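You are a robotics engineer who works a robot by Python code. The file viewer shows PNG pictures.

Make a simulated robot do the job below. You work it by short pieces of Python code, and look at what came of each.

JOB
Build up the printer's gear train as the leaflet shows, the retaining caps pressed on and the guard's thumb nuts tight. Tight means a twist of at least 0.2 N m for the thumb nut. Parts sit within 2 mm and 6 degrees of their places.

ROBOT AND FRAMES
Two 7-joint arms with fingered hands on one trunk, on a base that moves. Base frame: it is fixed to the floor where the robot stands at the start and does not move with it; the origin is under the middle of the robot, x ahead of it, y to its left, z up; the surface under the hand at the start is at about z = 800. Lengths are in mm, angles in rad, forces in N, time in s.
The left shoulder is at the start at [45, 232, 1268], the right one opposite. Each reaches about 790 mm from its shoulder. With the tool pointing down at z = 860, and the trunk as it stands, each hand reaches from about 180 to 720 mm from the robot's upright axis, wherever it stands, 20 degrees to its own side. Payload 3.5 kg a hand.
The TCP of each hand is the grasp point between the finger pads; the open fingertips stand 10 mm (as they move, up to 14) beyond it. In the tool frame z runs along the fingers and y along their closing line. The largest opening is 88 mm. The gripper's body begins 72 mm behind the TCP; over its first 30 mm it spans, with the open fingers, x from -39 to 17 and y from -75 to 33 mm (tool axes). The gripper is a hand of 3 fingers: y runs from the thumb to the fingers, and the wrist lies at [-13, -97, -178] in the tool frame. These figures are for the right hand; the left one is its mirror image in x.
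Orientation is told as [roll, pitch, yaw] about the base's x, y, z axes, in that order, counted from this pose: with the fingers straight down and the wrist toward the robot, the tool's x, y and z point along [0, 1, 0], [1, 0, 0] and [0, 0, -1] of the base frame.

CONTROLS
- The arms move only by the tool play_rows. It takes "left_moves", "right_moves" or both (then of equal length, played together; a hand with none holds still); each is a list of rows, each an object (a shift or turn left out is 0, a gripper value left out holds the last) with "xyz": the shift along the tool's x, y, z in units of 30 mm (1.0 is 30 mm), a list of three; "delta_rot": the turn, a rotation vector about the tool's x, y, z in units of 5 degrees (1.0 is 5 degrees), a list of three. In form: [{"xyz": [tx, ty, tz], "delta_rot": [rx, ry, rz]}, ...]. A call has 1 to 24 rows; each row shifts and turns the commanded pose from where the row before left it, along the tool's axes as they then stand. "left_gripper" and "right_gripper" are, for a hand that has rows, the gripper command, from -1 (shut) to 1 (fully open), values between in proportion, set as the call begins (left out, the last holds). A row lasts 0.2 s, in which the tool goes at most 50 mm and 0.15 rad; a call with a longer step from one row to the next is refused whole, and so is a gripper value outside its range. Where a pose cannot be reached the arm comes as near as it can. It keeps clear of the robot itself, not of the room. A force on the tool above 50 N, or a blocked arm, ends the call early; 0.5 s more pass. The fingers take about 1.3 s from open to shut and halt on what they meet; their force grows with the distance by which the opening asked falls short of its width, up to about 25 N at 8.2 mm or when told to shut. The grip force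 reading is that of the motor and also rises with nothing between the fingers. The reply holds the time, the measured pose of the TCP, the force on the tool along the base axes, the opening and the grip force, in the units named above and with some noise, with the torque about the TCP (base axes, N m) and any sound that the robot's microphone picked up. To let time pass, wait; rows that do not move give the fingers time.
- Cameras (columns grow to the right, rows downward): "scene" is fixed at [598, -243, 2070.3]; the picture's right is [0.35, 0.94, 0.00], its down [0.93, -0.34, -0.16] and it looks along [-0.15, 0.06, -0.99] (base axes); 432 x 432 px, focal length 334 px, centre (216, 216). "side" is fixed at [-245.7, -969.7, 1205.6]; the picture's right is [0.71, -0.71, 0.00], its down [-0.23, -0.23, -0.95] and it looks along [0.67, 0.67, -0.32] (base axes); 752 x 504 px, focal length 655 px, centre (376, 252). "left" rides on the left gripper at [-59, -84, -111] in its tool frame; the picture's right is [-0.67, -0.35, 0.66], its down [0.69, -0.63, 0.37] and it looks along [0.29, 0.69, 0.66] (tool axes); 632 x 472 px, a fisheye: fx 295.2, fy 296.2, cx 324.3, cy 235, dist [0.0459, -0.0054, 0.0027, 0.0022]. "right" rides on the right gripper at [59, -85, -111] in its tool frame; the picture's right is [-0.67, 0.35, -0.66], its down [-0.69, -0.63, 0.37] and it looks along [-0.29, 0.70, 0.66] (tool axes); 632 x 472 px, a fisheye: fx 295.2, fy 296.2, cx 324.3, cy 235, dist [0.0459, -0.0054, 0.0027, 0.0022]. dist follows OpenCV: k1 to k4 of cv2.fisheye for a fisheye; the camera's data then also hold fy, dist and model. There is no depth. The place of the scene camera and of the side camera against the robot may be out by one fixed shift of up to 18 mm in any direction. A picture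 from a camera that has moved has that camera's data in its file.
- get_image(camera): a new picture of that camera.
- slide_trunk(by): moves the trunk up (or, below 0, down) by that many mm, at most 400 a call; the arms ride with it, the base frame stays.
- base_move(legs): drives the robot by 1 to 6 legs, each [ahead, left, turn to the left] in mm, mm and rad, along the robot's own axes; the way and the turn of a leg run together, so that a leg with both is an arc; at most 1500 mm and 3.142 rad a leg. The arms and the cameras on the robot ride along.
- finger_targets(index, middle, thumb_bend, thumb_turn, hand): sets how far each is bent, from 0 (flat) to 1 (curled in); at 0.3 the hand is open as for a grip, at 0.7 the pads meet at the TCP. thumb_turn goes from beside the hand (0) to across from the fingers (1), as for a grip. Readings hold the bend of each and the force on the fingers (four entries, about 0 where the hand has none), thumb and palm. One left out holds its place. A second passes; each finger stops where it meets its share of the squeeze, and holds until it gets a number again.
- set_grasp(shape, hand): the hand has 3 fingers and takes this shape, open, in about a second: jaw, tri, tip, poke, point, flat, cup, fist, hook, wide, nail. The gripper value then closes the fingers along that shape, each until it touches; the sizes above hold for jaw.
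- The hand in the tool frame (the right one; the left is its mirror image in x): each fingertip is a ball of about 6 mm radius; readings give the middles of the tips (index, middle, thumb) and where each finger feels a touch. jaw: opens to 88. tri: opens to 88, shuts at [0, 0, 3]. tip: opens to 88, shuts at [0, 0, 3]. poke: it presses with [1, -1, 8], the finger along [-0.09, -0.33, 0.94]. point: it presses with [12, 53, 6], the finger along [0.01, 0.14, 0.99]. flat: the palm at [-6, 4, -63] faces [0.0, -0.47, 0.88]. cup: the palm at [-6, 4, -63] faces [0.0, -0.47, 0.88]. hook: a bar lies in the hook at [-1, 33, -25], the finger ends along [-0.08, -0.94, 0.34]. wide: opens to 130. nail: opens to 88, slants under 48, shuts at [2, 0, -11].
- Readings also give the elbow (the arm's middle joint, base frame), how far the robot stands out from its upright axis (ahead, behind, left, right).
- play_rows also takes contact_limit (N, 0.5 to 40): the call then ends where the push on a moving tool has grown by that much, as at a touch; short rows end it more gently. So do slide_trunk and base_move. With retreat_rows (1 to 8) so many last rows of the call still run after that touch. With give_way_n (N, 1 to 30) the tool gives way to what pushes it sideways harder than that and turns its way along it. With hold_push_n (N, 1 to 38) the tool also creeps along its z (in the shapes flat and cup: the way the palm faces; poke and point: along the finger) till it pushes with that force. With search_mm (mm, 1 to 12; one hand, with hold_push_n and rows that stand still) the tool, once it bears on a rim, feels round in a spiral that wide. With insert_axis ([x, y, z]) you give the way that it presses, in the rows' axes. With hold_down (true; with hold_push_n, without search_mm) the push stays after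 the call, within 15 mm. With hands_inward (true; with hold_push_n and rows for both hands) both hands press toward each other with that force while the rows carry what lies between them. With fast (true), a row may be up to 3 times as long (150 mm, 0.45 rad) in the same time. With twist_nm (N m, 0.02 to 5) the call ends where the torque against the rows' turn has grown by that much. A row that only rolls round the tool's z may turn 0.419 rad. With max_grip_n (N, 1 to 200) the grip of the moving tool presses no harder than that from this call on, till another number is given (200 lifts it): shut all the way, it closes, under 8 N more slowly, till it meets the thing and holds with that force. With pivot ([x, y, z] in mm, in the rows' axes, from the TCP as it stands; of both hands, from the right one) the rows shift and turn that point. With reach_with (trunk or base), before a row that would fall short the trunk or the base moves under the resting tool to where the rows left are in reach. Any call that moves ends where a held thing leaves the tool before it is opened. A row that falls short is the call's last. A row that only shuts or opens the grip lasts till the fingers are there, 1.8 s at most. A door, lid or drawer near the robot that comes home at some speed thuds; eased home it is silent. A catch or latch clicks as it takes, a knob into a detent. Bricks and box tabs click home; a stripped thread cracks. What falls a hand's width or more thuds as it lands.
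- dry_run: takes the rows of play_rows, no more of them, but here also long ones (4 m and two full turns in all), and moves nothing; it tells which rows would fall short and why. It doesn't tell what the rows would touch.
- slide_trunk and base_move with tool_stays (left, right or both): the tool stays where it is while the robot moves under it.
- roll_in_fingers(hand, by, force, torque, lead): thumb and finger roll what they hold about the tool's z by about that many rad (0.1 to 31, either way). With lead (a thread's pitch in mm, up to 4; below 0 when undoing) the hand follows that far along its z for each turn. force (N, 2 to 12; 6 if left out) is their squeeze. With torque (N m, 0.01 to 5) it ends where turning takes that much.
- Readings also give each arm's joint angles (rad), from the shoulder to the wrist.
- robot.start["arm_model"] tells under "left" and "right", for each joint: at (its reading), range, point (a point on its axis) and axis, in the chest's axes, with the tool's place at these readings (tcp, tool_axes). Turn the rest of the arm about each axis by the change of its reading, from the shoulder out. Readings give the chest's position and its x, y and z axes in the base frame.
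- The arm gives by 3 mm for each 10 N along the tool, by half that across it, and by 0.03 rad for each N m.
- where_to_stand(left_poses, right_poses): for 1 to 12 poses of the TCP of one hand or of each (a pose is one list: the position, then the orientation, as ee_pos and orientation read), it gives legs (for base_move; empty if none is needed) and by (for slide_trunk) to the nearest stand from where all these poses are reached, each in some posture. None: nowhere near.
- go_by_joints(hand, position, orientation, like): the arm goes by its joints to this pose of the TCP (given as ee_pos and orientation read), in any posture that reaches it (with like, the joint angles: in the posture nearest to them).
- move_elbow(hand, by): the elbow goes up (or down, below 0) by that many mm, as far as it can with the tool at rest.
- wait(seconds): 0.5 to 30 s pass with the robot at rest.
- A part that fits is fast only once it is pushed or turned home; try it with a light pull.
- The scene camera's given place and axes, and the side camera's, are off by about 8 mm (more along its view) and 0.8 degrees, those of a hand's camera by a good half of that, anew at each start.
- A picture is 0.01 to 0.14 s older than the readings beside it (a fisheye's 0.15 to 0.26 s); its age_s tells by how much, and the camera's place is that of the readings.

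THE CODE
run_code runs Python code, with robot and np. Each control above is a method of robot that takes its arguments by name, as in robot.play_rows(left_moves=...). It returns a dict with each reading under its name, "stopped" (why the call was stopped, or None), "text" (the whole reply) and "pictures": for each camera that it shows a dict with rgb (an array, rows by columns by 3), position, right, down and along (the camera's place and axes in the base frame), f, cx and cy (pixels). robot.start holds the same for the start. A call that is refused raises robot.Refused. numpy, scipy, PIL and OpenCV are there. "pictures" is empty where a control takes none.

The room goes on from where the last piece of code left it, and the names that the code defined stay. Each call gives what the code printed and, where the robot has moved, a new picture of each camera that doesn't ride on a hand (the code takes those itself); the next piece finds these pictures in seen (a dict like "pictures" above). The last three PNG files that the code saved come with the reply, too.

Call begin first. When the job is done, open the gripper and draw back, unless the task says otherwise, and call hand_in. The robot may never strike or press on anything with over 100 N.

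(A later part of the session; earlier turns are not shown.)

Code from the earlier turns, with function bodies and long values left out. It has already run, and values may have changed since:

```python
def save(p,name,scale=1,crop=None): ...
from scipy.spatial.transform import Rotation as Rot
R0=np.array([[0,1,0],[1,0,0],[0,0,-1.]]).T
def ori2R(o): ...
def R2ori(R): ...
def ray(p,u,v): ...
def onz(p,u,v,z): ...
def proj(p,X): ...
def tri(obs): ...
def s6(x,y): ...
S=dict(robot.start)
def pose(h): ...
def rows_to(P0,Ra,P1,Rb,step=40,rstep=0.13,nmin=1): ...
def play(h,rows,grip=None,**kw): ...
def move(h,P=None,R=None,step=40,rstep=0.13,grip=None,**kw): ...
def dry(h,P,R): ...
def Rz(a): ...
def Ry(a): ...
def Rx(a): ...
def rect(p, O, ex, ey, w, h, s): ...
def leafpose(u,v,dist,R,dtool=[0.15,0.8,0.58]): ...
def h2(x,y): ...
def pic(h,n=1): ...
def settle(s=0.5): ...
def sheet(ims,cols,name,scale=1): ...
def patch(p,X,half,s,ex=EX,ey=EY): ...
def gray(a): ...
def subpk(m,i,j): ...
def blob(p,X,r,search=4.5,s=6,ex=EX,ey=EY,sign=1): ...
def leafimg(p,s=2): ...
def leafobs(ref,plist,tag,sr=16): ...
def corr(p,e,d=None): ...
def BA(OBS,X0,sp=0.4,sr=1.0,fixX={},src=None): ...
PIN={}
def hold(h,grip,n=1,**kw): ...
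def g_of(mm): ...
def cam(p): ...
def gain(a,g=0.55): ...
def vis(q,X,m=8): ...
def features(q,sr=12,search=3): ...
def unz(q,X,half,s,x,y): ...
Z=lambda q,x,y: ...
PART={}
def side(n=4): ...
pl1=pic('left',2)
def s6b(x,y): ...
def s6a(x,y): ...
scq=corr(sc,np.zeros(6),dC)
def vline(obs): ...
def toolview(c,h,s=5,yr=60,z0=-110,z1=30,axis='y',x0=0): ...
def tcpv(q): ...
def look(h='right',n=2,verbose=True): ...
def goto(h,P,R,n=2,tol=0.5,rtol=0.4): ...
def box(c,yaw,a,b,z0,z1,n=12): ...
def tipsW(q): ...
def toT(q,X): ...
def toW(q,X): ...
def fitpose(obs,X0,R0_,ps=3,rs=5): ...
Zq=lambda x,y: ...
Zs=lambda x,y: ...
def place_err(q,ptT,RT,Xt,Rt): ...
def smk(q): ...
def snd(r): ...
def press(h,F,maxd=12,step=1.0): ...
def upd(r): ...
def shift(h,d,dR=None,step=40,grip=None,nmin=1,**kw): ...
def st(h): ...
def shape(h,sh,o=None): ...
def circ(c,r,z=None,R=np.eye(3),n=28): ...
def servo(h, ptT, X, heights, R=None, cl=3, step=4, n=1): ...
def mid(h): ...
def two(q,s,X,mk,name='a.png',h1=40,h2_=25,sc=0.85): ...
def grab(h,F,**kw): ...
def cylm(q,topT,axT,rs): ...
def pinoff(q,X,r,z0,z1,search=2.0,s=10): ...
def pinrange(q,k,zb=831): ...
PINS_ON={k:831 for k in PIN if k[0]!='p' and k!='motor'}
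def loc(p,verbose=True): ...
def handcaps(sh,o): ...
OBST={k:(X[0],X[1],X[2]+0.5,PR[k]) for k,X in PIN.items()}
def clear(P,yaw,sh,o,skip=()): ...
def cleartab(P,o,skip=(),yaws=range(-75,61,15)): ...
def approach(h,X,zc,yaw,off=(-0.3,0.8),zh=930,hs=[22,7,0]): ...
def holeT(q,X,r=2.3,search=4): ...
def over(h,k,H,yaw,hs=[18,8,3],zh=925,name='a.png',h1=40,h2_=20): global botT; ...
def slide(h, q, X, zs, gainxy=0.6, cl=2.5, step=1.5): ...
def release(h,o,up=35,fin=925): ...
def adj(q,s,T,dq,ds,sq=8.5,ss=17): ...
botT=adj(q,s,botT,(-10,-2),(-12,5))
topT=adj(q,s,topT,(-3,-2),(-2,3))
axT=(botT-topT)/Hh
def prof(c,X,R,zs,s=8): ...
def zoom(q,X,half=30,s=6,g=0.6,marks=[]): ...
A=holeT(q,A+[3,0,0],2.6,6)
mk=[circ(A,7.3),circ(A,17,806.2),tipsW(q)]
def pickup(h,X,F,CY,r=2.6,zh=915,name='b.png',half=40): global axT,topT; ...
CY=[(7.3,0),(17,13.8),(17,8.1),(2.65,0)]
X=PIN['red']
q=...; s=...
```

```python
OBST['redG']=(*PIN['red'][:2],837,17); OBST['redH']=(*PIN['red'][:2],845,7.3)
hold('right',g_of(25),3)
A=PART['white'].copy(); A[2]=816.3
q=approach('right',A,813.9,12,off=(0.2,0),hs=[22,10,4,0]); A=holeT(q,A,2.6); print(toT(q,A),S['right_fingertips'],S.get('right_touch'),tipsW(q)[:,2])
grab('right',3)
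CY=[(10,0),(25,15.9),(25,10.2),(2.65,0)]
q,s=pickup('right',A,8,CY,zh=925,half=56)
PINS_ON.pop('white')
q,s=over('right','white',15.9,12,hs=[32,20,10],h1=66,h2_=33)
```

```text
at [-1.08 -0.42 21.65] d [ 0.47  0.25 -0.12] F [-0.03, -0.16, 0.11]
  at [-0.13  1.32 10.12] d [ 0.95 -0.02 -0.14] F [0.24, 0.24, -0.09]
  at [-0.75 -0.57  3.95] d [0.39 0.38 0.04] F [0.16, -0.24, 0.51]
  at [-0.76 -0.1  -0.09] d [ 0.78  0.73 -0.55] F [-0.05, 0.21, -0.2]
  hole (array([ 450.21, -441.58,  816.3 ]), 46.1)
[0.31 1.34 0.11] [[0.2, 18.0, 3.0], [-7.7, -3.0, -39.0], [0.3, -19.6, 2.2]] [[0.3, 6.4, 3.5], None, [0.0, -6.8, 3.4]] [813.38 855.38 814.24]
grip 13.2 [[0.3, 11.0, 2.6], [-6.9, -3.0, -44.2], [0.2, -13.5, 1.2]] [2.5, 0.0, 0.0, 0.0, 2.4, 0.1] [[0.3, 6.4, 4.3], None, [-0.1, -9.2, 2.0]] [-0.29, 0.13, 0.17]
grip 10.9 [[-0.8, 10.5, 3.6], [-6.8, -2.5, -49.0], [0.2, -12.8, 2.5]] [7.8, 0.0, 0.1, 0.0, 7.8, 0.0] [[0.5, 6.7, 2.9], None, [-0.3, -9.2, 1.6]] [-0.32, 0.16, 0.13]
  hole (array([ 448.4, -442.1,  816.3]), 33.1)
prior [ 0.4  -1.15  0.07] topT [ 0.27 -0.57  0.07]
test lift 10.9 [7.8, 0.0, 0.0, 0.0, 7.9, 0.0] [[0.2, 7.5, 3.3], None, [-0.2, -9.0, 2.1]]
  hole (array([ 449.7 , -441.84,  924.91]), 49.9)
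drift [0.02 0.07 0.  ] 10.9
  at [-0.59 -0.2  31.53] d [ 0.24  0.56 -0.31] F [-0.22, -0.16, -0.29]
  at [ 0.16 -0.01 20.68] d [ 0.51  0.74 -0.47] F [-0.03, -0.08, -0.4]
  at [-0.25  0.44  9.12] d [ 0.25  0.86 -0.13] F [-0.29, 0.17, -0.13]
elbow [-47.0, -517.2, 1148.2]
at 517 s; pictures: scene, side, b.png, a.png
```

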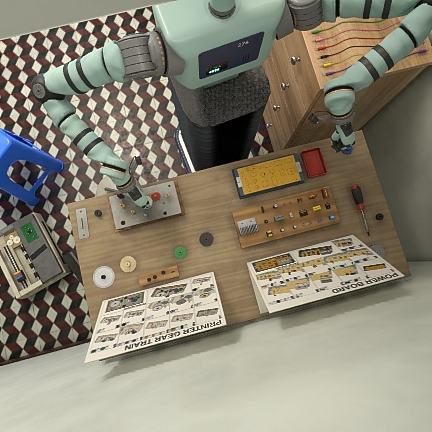

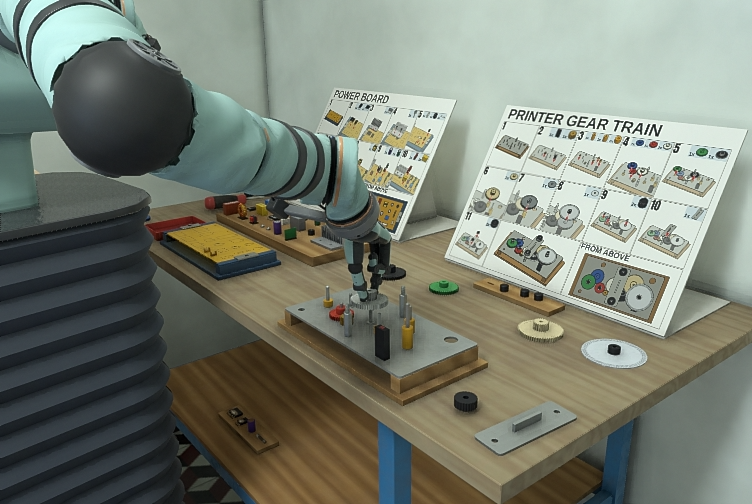

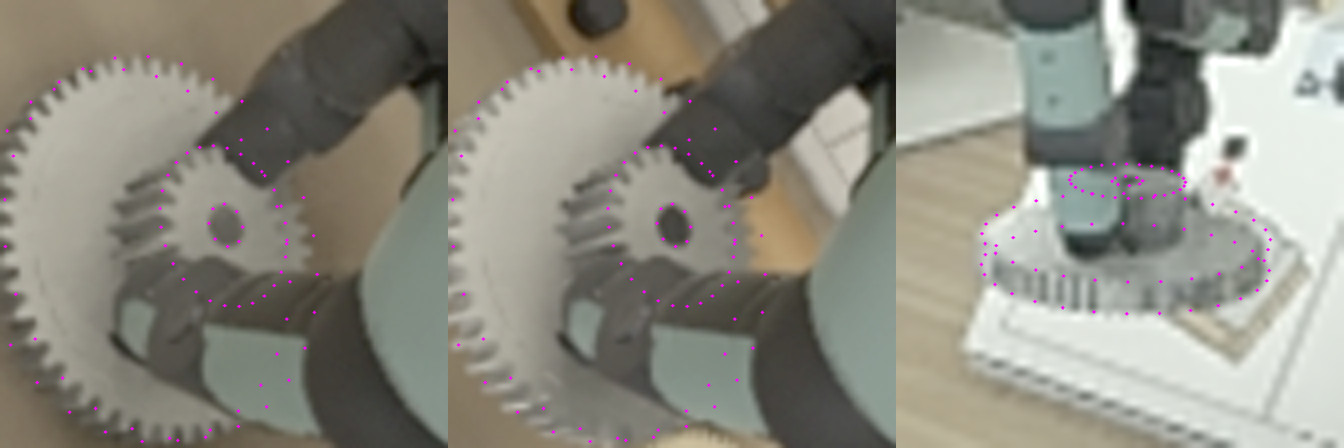

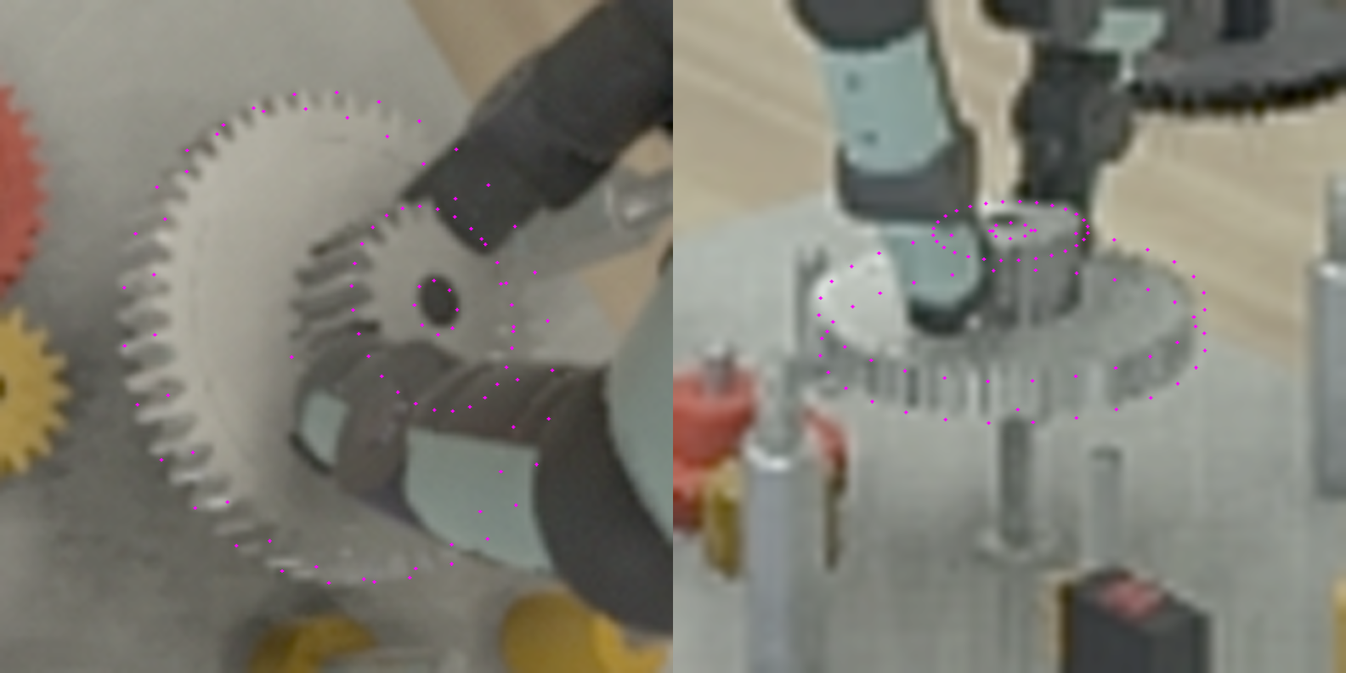

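```python
X=PIN['white']
topT=adj(q,s,topT,(1,0),(-4,-5),5.1,10.2); botT=topT+15.9*axT
q=servo('right',botT,X,[5,2.5],None,step=2)
q=slide('right',q,X,[846,841,836,833,828],cl=3.5,step=1.2)
if toW(q,botT)[2]<832.5:
    q=release('right',24,up=40); s=side(3)
    two(q,s,[X[0],X[1],838],[circ(X,25,831),circ(X,25,836.7),circ(X,10,846.9)],h1=66,h2_=33,sc=0.7)
else:
    s=side(3); two(q,s,toW(q,botT),cylm(q,topT,axT,CY)+[X],'b.png',h1=66,h2_=33)
```

```text
adj [ 0.32 -0.45 -0.77] [array([ 0., -0.]), array([-0.,  0.])]
  at [ 0.13 -0.69  5.52] d [ 0.04  0.38 -0.44] F [0.07, 0.17, -0.13]
  at [ 0.23 -0.32  2.05] d [ 0.44  0.55 -0.32] F [-0.19, -0.05, -0.09]
  bottom [0.52 0.08] 846.7 F [-0.48, 0.05, -0.02] open 11.9
  bottom [-0.09 -0.04] 840.7 F [-0.6, 0.14, 0.02] open 11.8
  bottom [-0.08  0.23] 835.5 F [-0.29, -0.24, -0.49] open 11.8
  bottom [-0.01  0.22] 833.8 F [0.5, 0.27, -0.21] open 11.8
STOP stopped in row 5 (right hand): the force on the tool changed by as much as was asked; the commanded pose now l
  bottom [-0.46  0.04] 832.0 F [-0.37, -0.72, 0.36] open 12.3
released 25.9 [0.25, -0.36, 0.77]
at 535 s; pictures: scene, side, a.png
```

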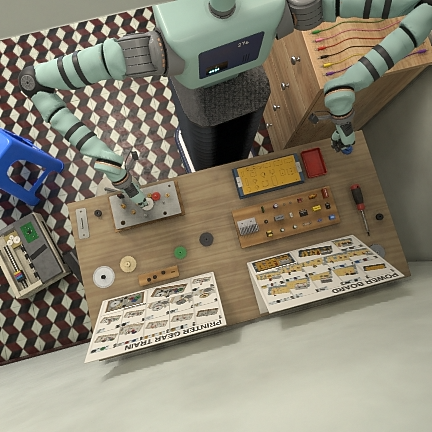

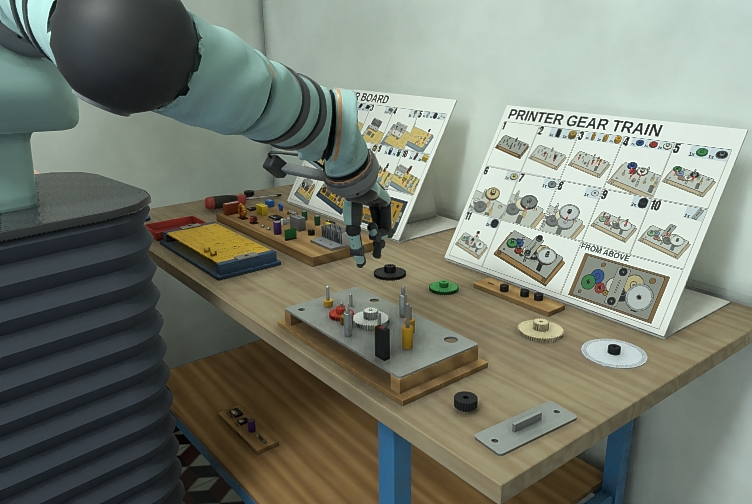

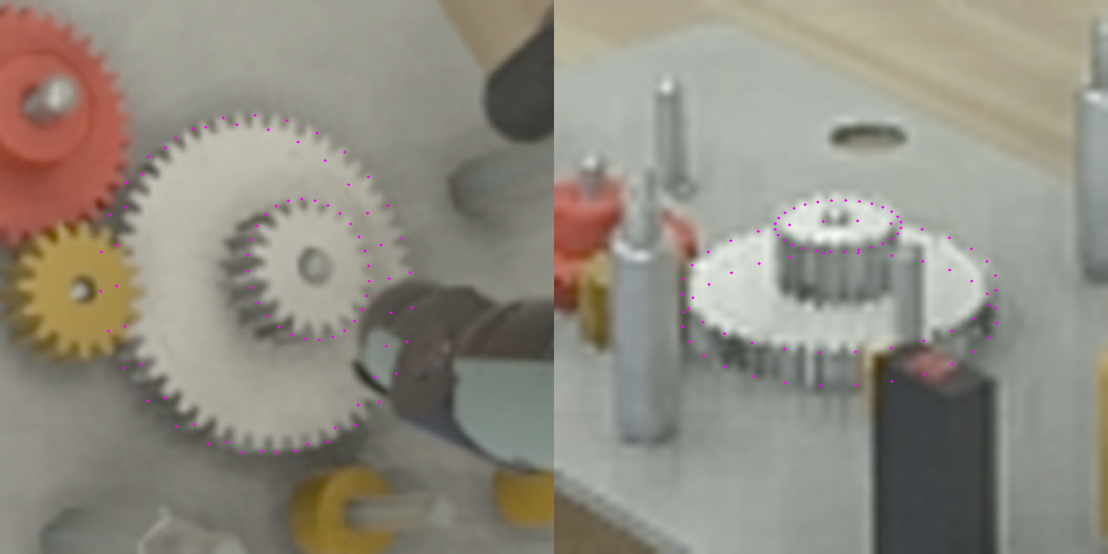

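```python
OBST['whiteG']=(*PIN['white'][:2],837,25); OBST['whiteH']=(*PIN['white'][:2],847,10)
move('right',[350,-480,1080],R0)
shape('left','tip',25)
print(dry('left',[370,400,880],Rz(10)@R0).split('\n')[0])
move('left',[370,400,980],Rz(10)@R0); q1=look('left',2)
move('left',[370,400,875],Rz(10)@R0); q2=look('left',2); print(S['left_elbow'],S['left_fingertips'])
Xb=np.array([370.2,405.9,816.3])
sheet([zoom(c,Xb,50,7,marks=[circ(Xb,10),circ(Xb,23,806.2)]) for c in (q1,q2)],2,'a.png',0.8)
```

```text
every row is in reach
loc n 0 [] pins [] [] d [0. 0. 0. 0. 0. 0.]
  tcp vis [371.79 399.08 982.03] [ 0.21  0.21 10.12] read [371.6 399.5 981.6]
loc n 0 [] pins [] [] d [0. 0. 0. 0. 0. 0.]
  tcp vis [371.12 400.63 874.69] [ 0.   -0.2  10.07] read [370.3 400.9 874.3]
[148.6, 518.9, 1283.8] [[0.1, 18.1, 3.0], [7.2, -3.3, -39.4], [-0.9, -19.0, 2.5]]
at 544 s; pictures: scene, side, a.png
```

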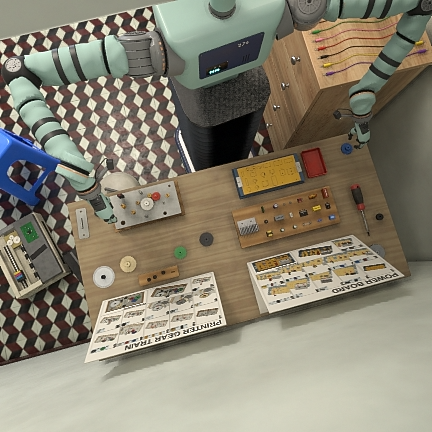

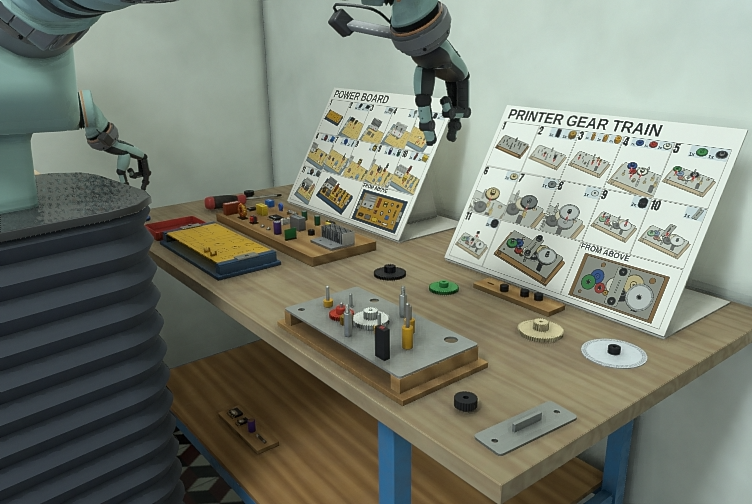

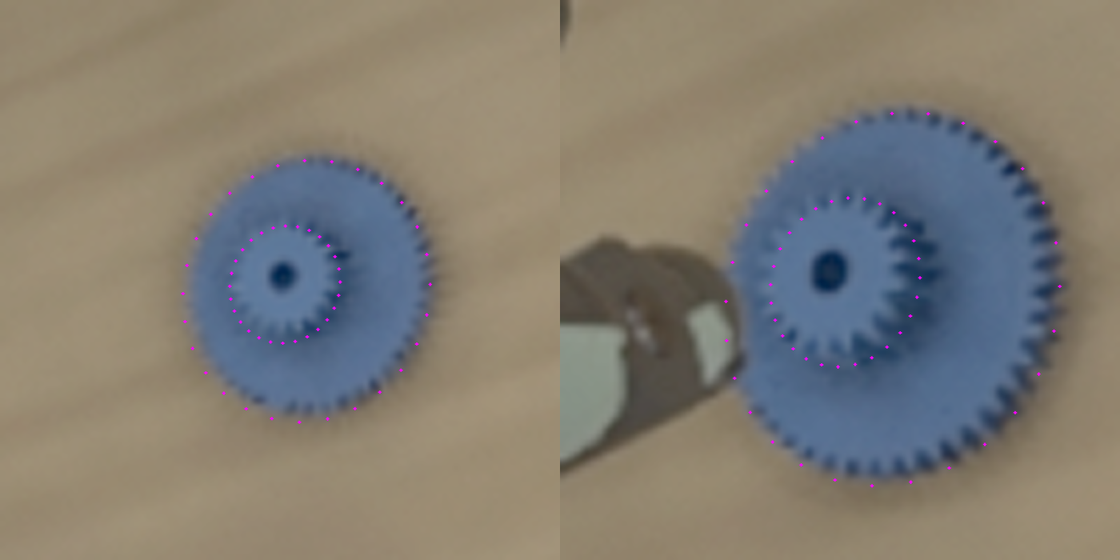

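```python
o=[(c,*blob(c,Xb,2.6)[0]) for c in (q1,q2,cam(pl1))]; print(tri(o))
def track(h,X,zc,R,hs,r=2.6,off=(0,0),cl=3):
    q=look(h,1,False)
    for z in hs:
        Y=holeT(q,X,r,3); X=np.array([Y[0],Y[1],X[2]]); zt=mid(h)[2]; ptT=np.array([off[0],off[1],zt])
        dR=R@q['Rv'].T
        if np.linalg.norm(Rot.from_matrix(dR).as_rotvec())<0.008: dR=None
        d=np.array([X[0],X[1],zc+z])-toW(q,ptT); assert np.linalg.norm(d[:2])<15
        rr=shift(h,d,dR,step=4 if np.linalg.norm(d)<25 else 10,contact_limit=cl); q=look(h,1,False); print('  at',toW(q,ptT)-[X[0],X[1],zc],S[h+'_mean force'])
        if rr['stopped']: break
    Y=holeT(q,X,r,3); print('in tool',toT(q,Y),'tips z',tipsW(q)[:,2])
    return q,Y
hold('left',g_of(23),3)
q,A=track('left',holeT(q2,Xb,2.6),813.9,Rz(10)@R0,[28,12,5,0],off=(-0.2,0))
grab('left',3); q=look('left',2,False)
save(zoom(q,A,50,7,marks=[circ(A,10),circ(A,23,806.2),tipsW(q)]),'a.png',0.7)
```

```text
(array([370.29, 404.65, 821.2 ]), [array([-0.3,  0.3]), array([ 0.3, -0.6]), array([0.1, 0.1])])
  hole (array([372.16, 407.11, 816.3 ]), 38.2)
  hole (array([371.85, 406.95, 816.3 ]), 36.7)
  at [-1.85 -2.12 27.03] [0.16, 0.07, 0.01]
  hole (array([371.16, 405.39, 816.3 ]), 30.6)
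  at [ 0.12  1.68 11.85] [0.04, 0.02, -0.11]
  hole (array([371.33, 406.33, 816.3 ]), 23.9)
  at [ 0.07 -0.06  4.97] [0.29, -0.27, -0.2]
  hole (array([372.  , 406.02, 816.3 ]), 23.6)
  at [ 0.12 -0.12  0.48] [-0.01, -0.15, -0.03]
  hole (array([371.8, 407. , 816.3]), 25.4)
in tool [ 0.94 -0.13  1.43] tips z [814.77 857.13 813.99]
grip 10.3 [[-0.4, 11.9, 4.4], [7.2, -3.5, -43.6], [0.4, -13.0, 2.7]] [3.4, 0.1, 0.0, 0.1, 3.6, 0.0] [[-1.0, 7.7, 3.7], None, [0.6, -7.9, 3.0]] [0.19, 0.03, 0.05]
at 555 s; pictures: scene, side, a.png
```

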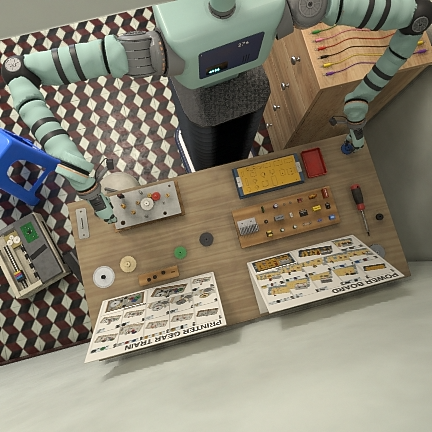

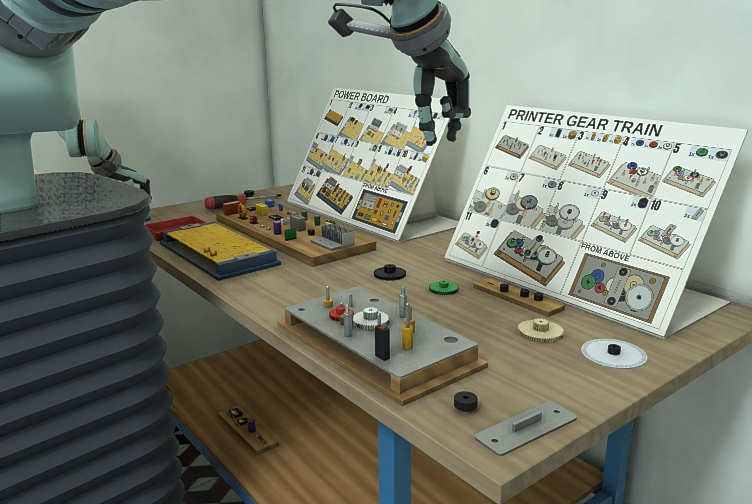

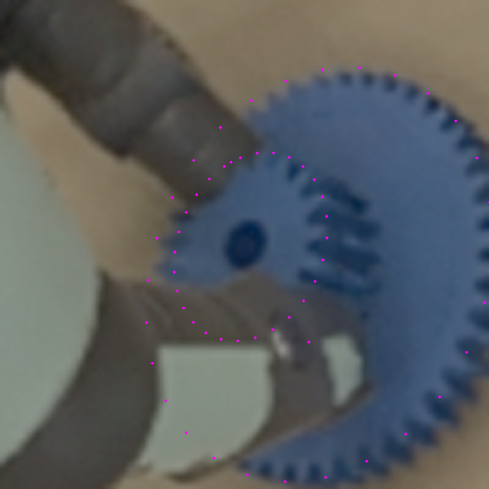

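```python
CY=[(10,0),(23,15.9),(23,10.2),(2.65,0)]
q,s=pickup('left',A,9,CY,zh=920,half=56)
def carry(h,pts,step=25):
    for P,yaw in pts:
        t=dry(h,P,Rz(yaw)@R0).split('\n')[0]
        assert 'every' in t,t
        r=move(h,P,Rz(yaw)@R0,step=step,rstep=0.08); assert not r['stopped']
    settle(); st(h); print(S[h+'_elbow'])
carry('left',[([430,150,920],0),([430,-60,920],-25),([420,-215,900],-45)])
def setdown(h,zt,o,H):
    q=look(h,1,False); b=toW(q,topT+H*axT)
    shift(h,[0,0,zt+7-b[2]],step=12,contact_limit=4); r=shift(h,[0,0,-11],step=1.2,contact_limit=2.5)
    q=look(h,1,False); b=toW(q,topT+H*axT); print('bottom',b,S[h+'_mean force']); assert b[2]<zt+3
    hold(h,g_of(o),3); settle(); shift(h,[0,0,35],step=8); q=look(h,2,False); return q,toW(q,topT)*[1,1,0]+[0,0,zt+H]
q,A=setdown('left',800.4,25,15.9); BLUE=holeT(q,A,2.6)
save(zoom(q,BLUE,50,7,marks=[circ(BLUE,10),circ(BLUE,23,806.2)]),'a.png',0.6)
shift('left',[0,0,80])
```

```text
grip 8.8 [[-1.0, 11.9, 4.3], [6.7, -3.4, -47.8], [0.7, -12.0, 3.4]] [8.6, 0.0, 0.1, 0.0, 8.7, 0.0] [[-1.1, 9.5, 3.8], None, [0.2, -7.2, 2.8]] [0.03, -0.03, 0.42]
  hole (array([372.55, 406.85, 816.3 ]), 20.5)
prior [ 0.98 -0.05  1.55] topT [0.7  0.63 1.55]
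test lift 8.8 [8.6, 0.0, 0.0, 0.0, 8.6, 0.0] [[-0.8, 9.4, 4.0], None, [0.0, -6.4, 3.7]]
  hole (array([371.96, 404.77, 917.48]), 19.6)
drift [ 0.17 -0.16  0.  ] 8.7
left pos [420.6, -215.5, 900.7] F [-0.5, 1.0, 0.1] M [0.01, 0.02, -0.03] open 9.0 gf 8.5
[319.6, 114.9, 1218.6]
STOP stopped in row 10 (left hand): the force on the tool changed by as much as was asked; the commanded pose now l
bottom [ 421.22 -215.23  799.53] [0.23, -0.06, 1.04]
  hole (array([ 420.32, -214.62,  816.3 ]), 35.6)
at 581 s; pictures: scene, side, b.png, a.png
```

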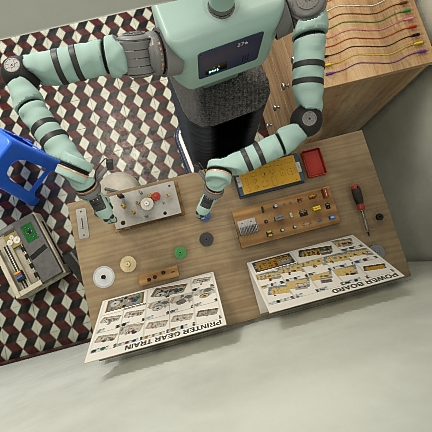

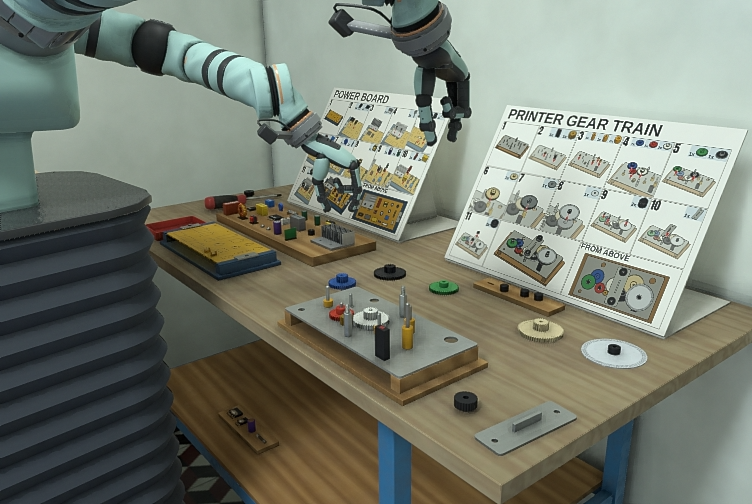

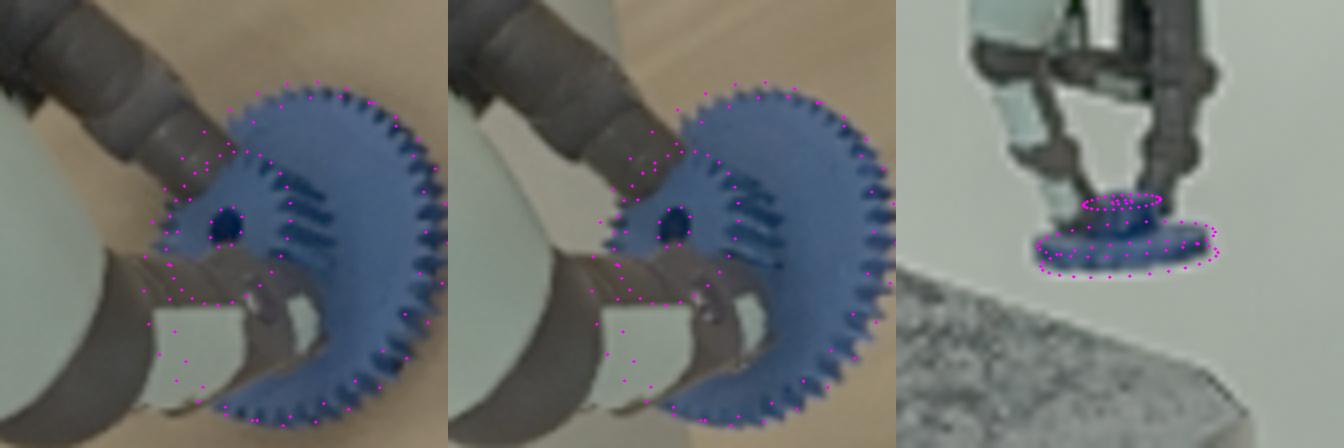

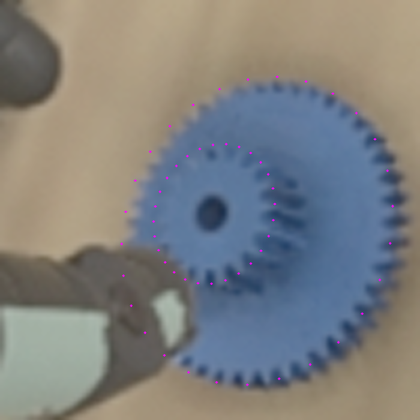

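```python
print([onz(scq,u,v,1000) for u,v in [(268,110),(262,126),(200,128),(172,90)]])
print(dry('right',[350,-480,1270],R0).split('\n')[0])
move('right',[350,-480,1270],R0); print(S['right_ee_pos'],S['right_elbow'])
carry('left',[([430,-60,980],-25),([450,150,980],-10),([540,380,980],-10)],step=35)
r=upd(robot.slide_trunk(by=-150,tool_stays='left')); print(r['stopped'],S['left_ee_pos'],S['left_elbow'],S['right_ee_pos'],S['right_elbow'],S['chest position'],S['trunk travel left (down, up)'])
```

```text
[array([ 189.22,  111.84, 1000.  ]), array([ 234.77,   70.95, 1000.  ]), array([ 165.64, -126.85, 1000.  ]), array([   2.95, -167.55, 1000.  ])]
every row is in reach
[348.5, -479.7, 1270.7] [1.4, -534.4, 1309.9]
left pos [539.8, 381.5, 980.5] F [-0.5, 0.4, 1.2] M [0.0, 0.03, 0.0] open 26.0 gf 0.1
[193.1, 497.7, 1267.8]
None [540.2, 381.2, 981.2] [175.1, 514.1, 1175.1] [347.9, -476.7, 1120.9] [35.7, -538.0, 1114.6] [36.6, -1.1, 1088.3] [-168.0, 286.0]
at 591 s; pictures: scene, side
```

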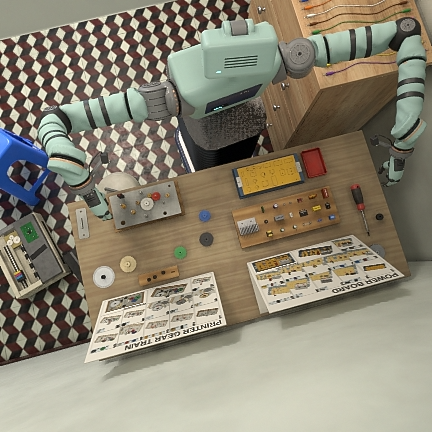

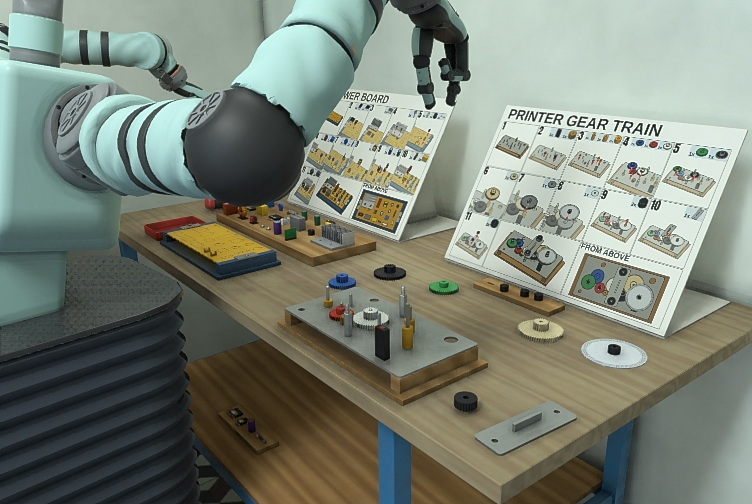

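```python
print(S['chest axes'],S['stands out'])
R=Rz(80)@R0
print(dry('right',[270,-400,1040],R).split('\n')[0])
move('right',[270,-400,1040],R); q=look('right',2); print(S['right_elbow']); save(gain(q['rgb'],0.6),'a.png',2)
```

```text
[[0.9765, 0.0001, -0.2155], [0.0, 1.0, 0.0002], [0.2155, -0.0002, 0.9765]] [578.0, 231.0, 586.0, 602.0]
right hand would fall short: row 8, 9, 10, 11 (row 8: joint 5 at its end (1 is at the shoulder); short by 5.0 mm and 0.035 rad; another posture of the arm reaches the last pose; with reach_with the robot looks for a place from which the rows are in reach)
loc n 18 [] pins [] [] d [ 0.78  0.7  -0.23  1.34 -0.38  1.31]
  tcp vis [ 296.54 -423.68 1064.83] [-0.   -0.07 55.45] read [ 296.4 -424.1 1063.6]
[-4.7, -530.2, 1112.5]
at 593 s; pictures: scene, side, a.png
```

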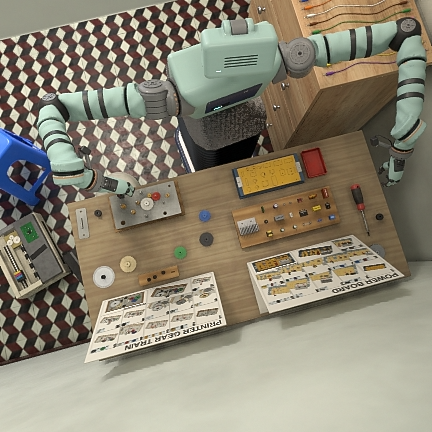

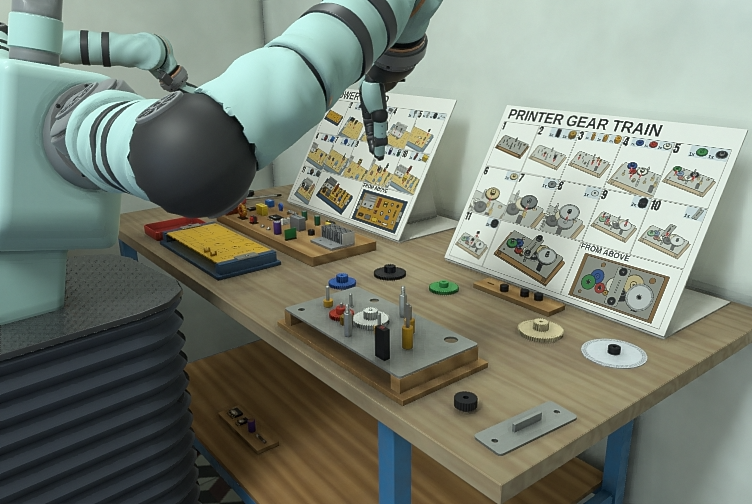

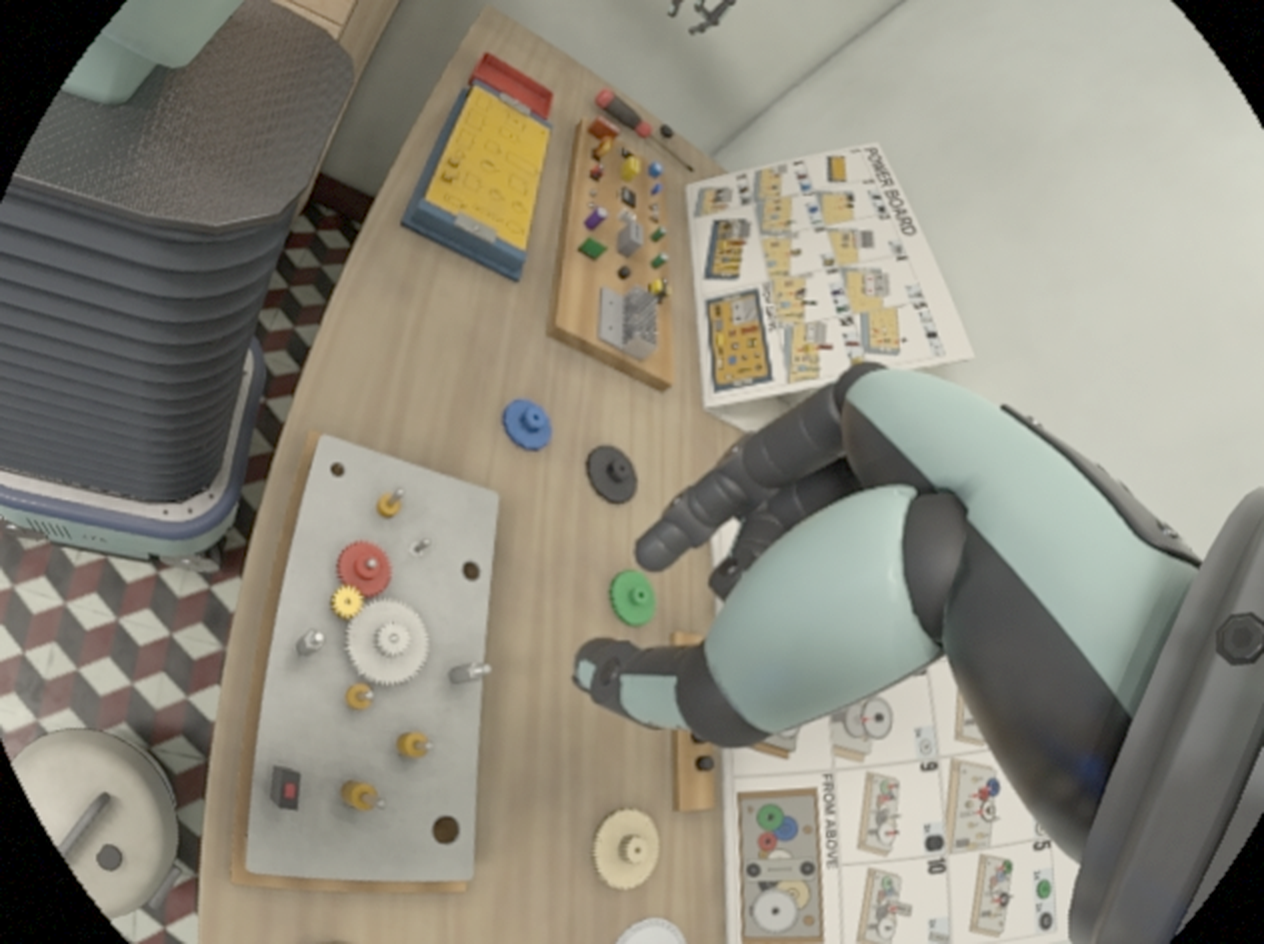

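```python
s=side(1)
print('platform corner',tri([(q,*h2(222,226)),(s,143,327)]), tri([(q,*h2(278,215)),(s,180,295)]))
for z in (850,880): print(z,[onz(q,*h2(*a),z) for a in [(222,226),(278,215),(305,185),(350,85),(352,62)]])
print('table edge',[onz(q,*h2(*a),800) for a in [(300,385),(350,255),(400,150),(487,8)]])
for yaw,pit in ((0,0),(-20,0),(0,-10),(-10,-10)):
    print(yaw,pit,dry('left',[789,341,816],Rz(yaw)@Ry(pit)@R0).split('\n')[0][-270:])
print(dry('left',[668,406,810],R0).split('\n')[0])
```

```text
platform corner (array([137.68, -84.43, 773.22]), [array([-1.2, -3.8]), array([4. , 2.2])]) (array([ 185.69, -107.82,  821.5 ]), [array([0. , 0.1]), array([-0.1, -0.1])])
850 [array([ 153.96, -161.09,  850.  ]), array([ 186.95, -135.66,  850.  ]), array([197.04, -97.88, 850.  ]), array([197.21,  47.03, 850.  ]), array([189.07,  84.75, 850.  ])]
880 [array([ 158.5 , -188.27,  880.  ]), array([ 188.41, -165.22,  880.  ]), array([ 197.56, -130.96,  880.  ]), array([197.72,   0.45, 880.  ]), array([190.34,  34.66, 880.  ])]
table edge [array([ 237.46, -231.12,  800.  ]), array([ 251.23, -102.24,  800.  ]), array([268.67,  53.5 , 800.  ]), array([323.44, 482.71, 800.  ])]
0 0 left hand would fall short: row 8 (row 8: the arm is stretched; short by 28.0 mm and 0.017 rad; the last pose is in reach with the trunk moved by -150.0 mm; with reach_with the robot looks for a place from which the rows are in reach)
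-20 0 left hand would fall short: row 7, 8 (row 7: the arm is stretched; short by 10.0 mm and 0.0 rad; the last pose is in reach with the trunk moved by -100.0 mm; with reach_with the robot looks for a place from which the rows are in reach)
0 -10 every row is in reach
-10 -10 left hand would fall short: row 8 (row 8: the arm is stretched; short by 10.0 mm and 0.0 rad; the last pose is in reach with the trunk moved by -100.0 mm; with reach_with the robot looks for a place from which the rows are in reach)
every row is in reach
at 593 s; pictures: scene, side
```

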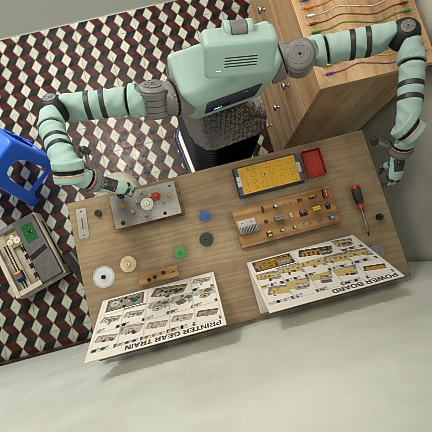

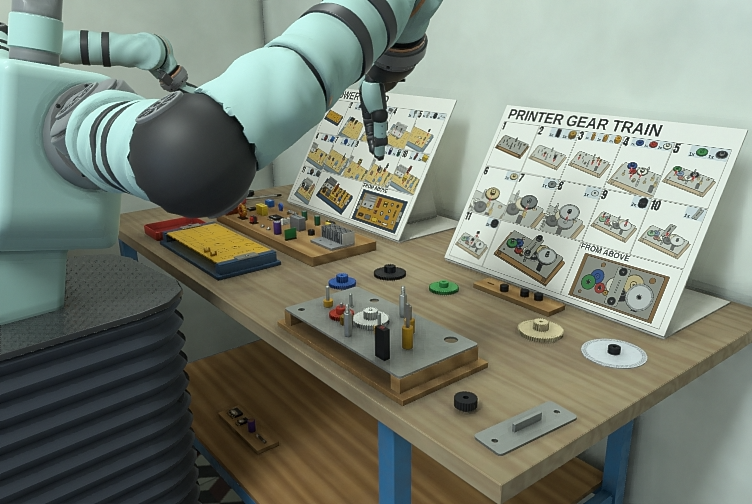

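```python
move('right',[350,-480,1130],R0)
hold('left',g_of(38),3)
carry('left',[([668,406,930],0)]); q1=look('left',2,False)
carry('left',[([668,400,865],0)]); q2=look('left',2,False)
Xn=np.array([668.3,406.5,812.7]); Xg=np.array([788.9,341.2,814.3])
sheet([zoom(c,Xn,30,8,marks=[circ(Xn,13),circ(Xn,13,800.4)]) for c in (q1,q2)]+[zoom(c,Xg,40,6,marks=[circ(Xg,7.3),circ(Xg,33,806.2)]) for c in (q1,)],3,'a.png')
save(q1,'b.png',1.5)
```

```text
left pos [670.2, 403.5, 931.5] F [-0.7, -0.5, 0.3] M [0.0, 0.02, 0.0] open 36.8 gf 0.1
[288.7, 468.9, 1129.4]
left pos [665.3, 402.3, 864.0] F [-0.8, -0.4, 0.9] M [-0.01, -0.03, 0.0] open 36.8 gf 0.1
[290.2, 468.2, 1100.0]
at 602 s; pictures: scene, side, a.png, b.png
```

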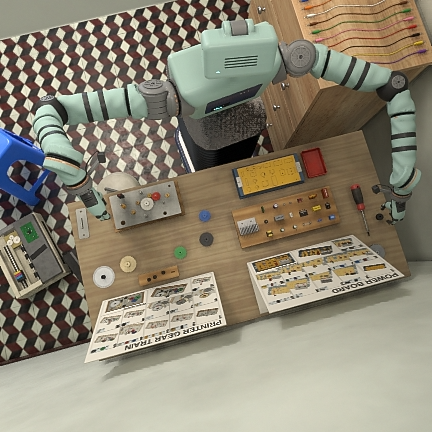

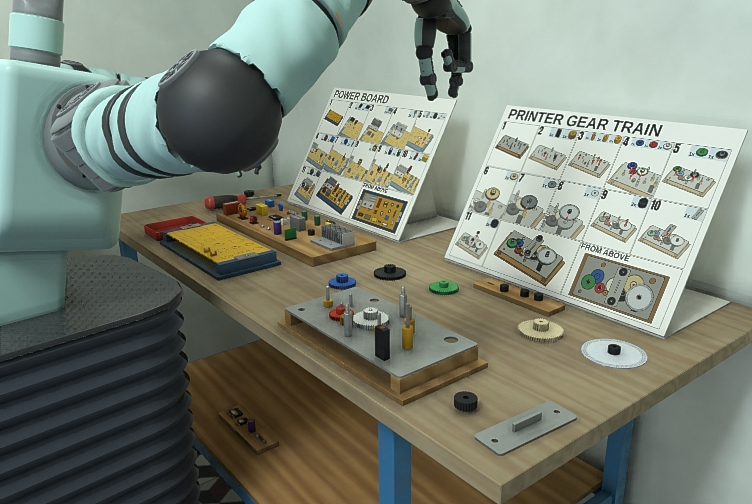

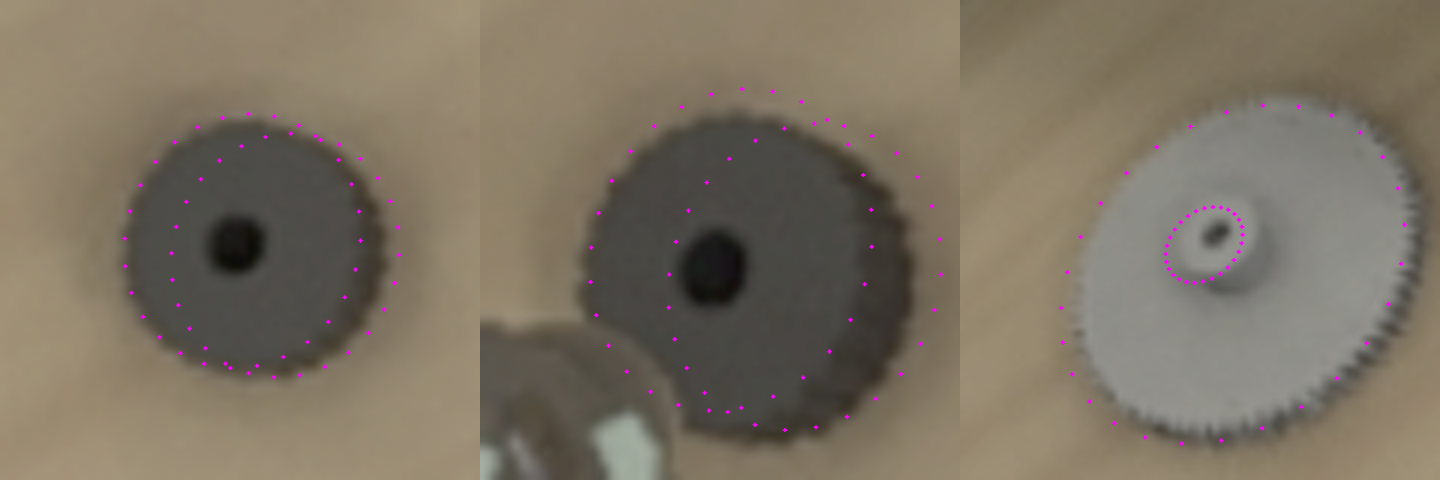

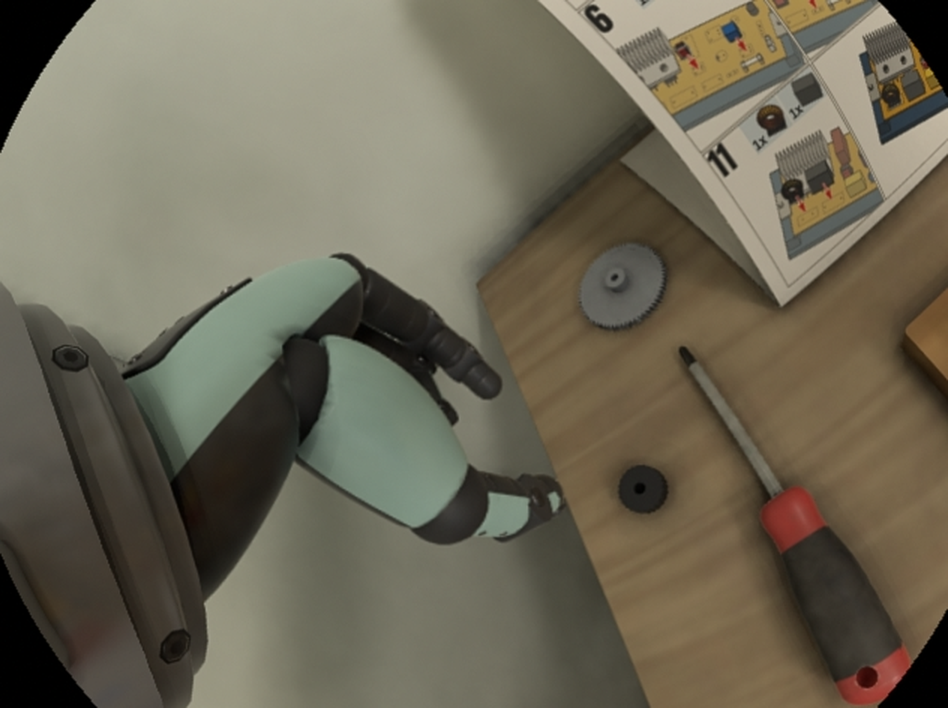

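```python
Xn[2]=810.8
q,A=track('left',holeT(q2,Xn,3),807.6,R0,[28,12,5,0],r=3,off=(-0.2,0))
CY=[(13,0),(13,10.4),(3,0)]
q,s=pickup('left',A,10,CY,r=3,zh=920,half=40)
```

```text
hole (array([668.34, 408.99, 810.8 ]), 18.2)
  hole (array([668.3 , 409.16, 810.8 ]), 17.1)
  at [-0.18  1.56 27.51] [-0.25, 0.08, -0.23]
  hole (array([667.71, 409.45, 810.8 ]), 15.0)
  at [-0.81  0.07 11.85] [-0.24, -0.04, 0.25]
  hole (array([667.94, 409.93, 810.8 ]), 13.6)
  at [ 1.62 -0.39  3.98] [0.16, 0.06, -0.03]
  hole (array([668.12, 408.88, 810.8 ]), 13.2)
  at [-0.25 -0.89  0.69] [0.32, 0.2, -0.19]
  hole (array([668.15, 409.01, 810.8 ]), 12.3)
in tool [ 0.82  0.28 -0.21] tips z [808.02 849.57 808.56]
grip 19.5 [[0.4, 15.2, 4.3], [7.7, -3.2, -46.1], [-0.2, -18.3, 2.0]] [3.9, 0.0, 0.0, 0.0, 4.0, 0.0] [[-1.6, 11.8, 4.8], None, [-1.1, -14.6, 2.2]] [0.3, -0.22, 0.3]
  hole (array([667.07, 407.24, 810.8 ]), 11.3)
prior [ 0.77 -1.55 -0.16] topT [-1.01 -0.79 -0.16]
test lift 19.5 [3.8, 0.0, 0.0, 0.1, 4.0, 0.0] [[-2.3, 11.6, 3.8], None, [-1.7, -14.7, 1.8]]
  hole (array([667.18, 408.98, 918.99]), 10.4)
drift [-0.19 -0.59  0.  ] 19.6
at 616 s; pictures: scene, side, b.png
```

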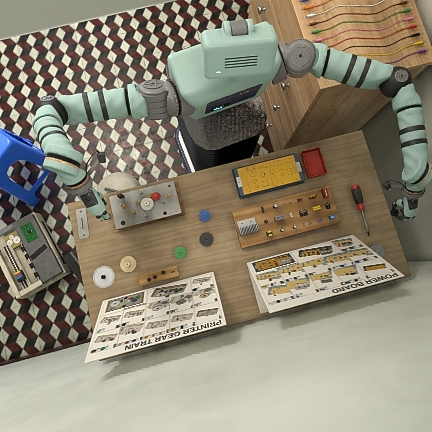

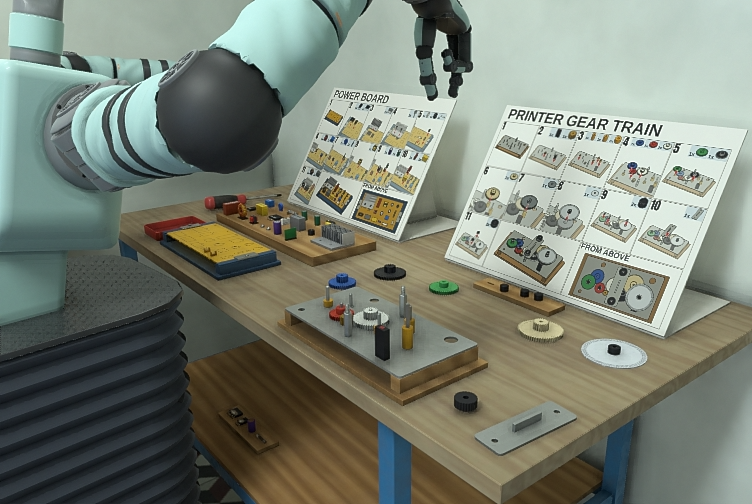

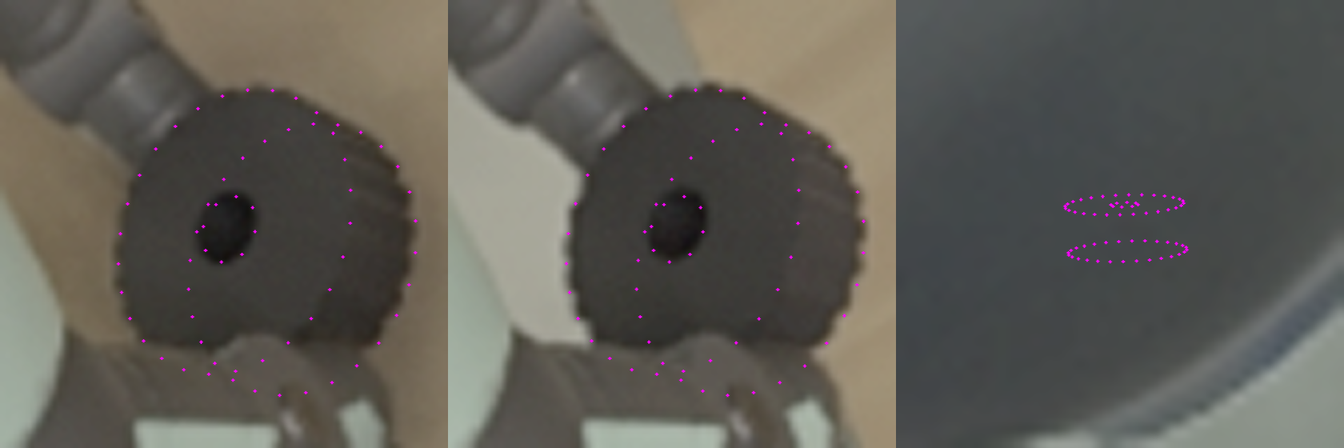

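```python
carry('left',[([540,370,920],0),([470,150,920],-10)]); carry('left',[([430,-40,920],-30)]); carry('left',[([410,-155,890],-45)])
q,A=setdown('left',800.4,38,10.4); NUT2=holeT(q,A,3)
save(zoom(q,NUT2,40,7,marks=[circ(NUT2,13),circ(NUT2,13,800.4)]),'a.png',0.6)
shift('left',[0,0,90]); print(S['left_elbow'])
```

```text
left pos [467.3, 148.6, 919.0] F [0.5, 0.6, -0.2] M [0.02, 0.02, -0.02] open 20.3 gf 4.3
[299.8, 453.6, 1144.5]
left pos [431.9, -40.9, 918.6] F [-1.0, 0.1, -0.8] M [-0.03, -0.02, -0.02] open 19.9 gf 4.7
[391.3, 304.7, 1132.5]
left pos [408.7, -155.7, 890.4] F [0.6, 0.7, -0.7] M [0.01, 0.0, 0.01] open 20.3 gf 4.4
[398.8, 205.3, 1097.3]
STOP stopped in row 10 (left hand): the force on the tool changed by as much as was asked; the commanded pose now l
bottom [ 407.3  -152.4   799.56] [0.04, -0.38, 1.22]
  hole (array([ 405.34, -154.53,  810.8 ]), 15.8)
[398.5, 210.1, 1124.6]
at 637 s; pictures: scene, side, a.png
```

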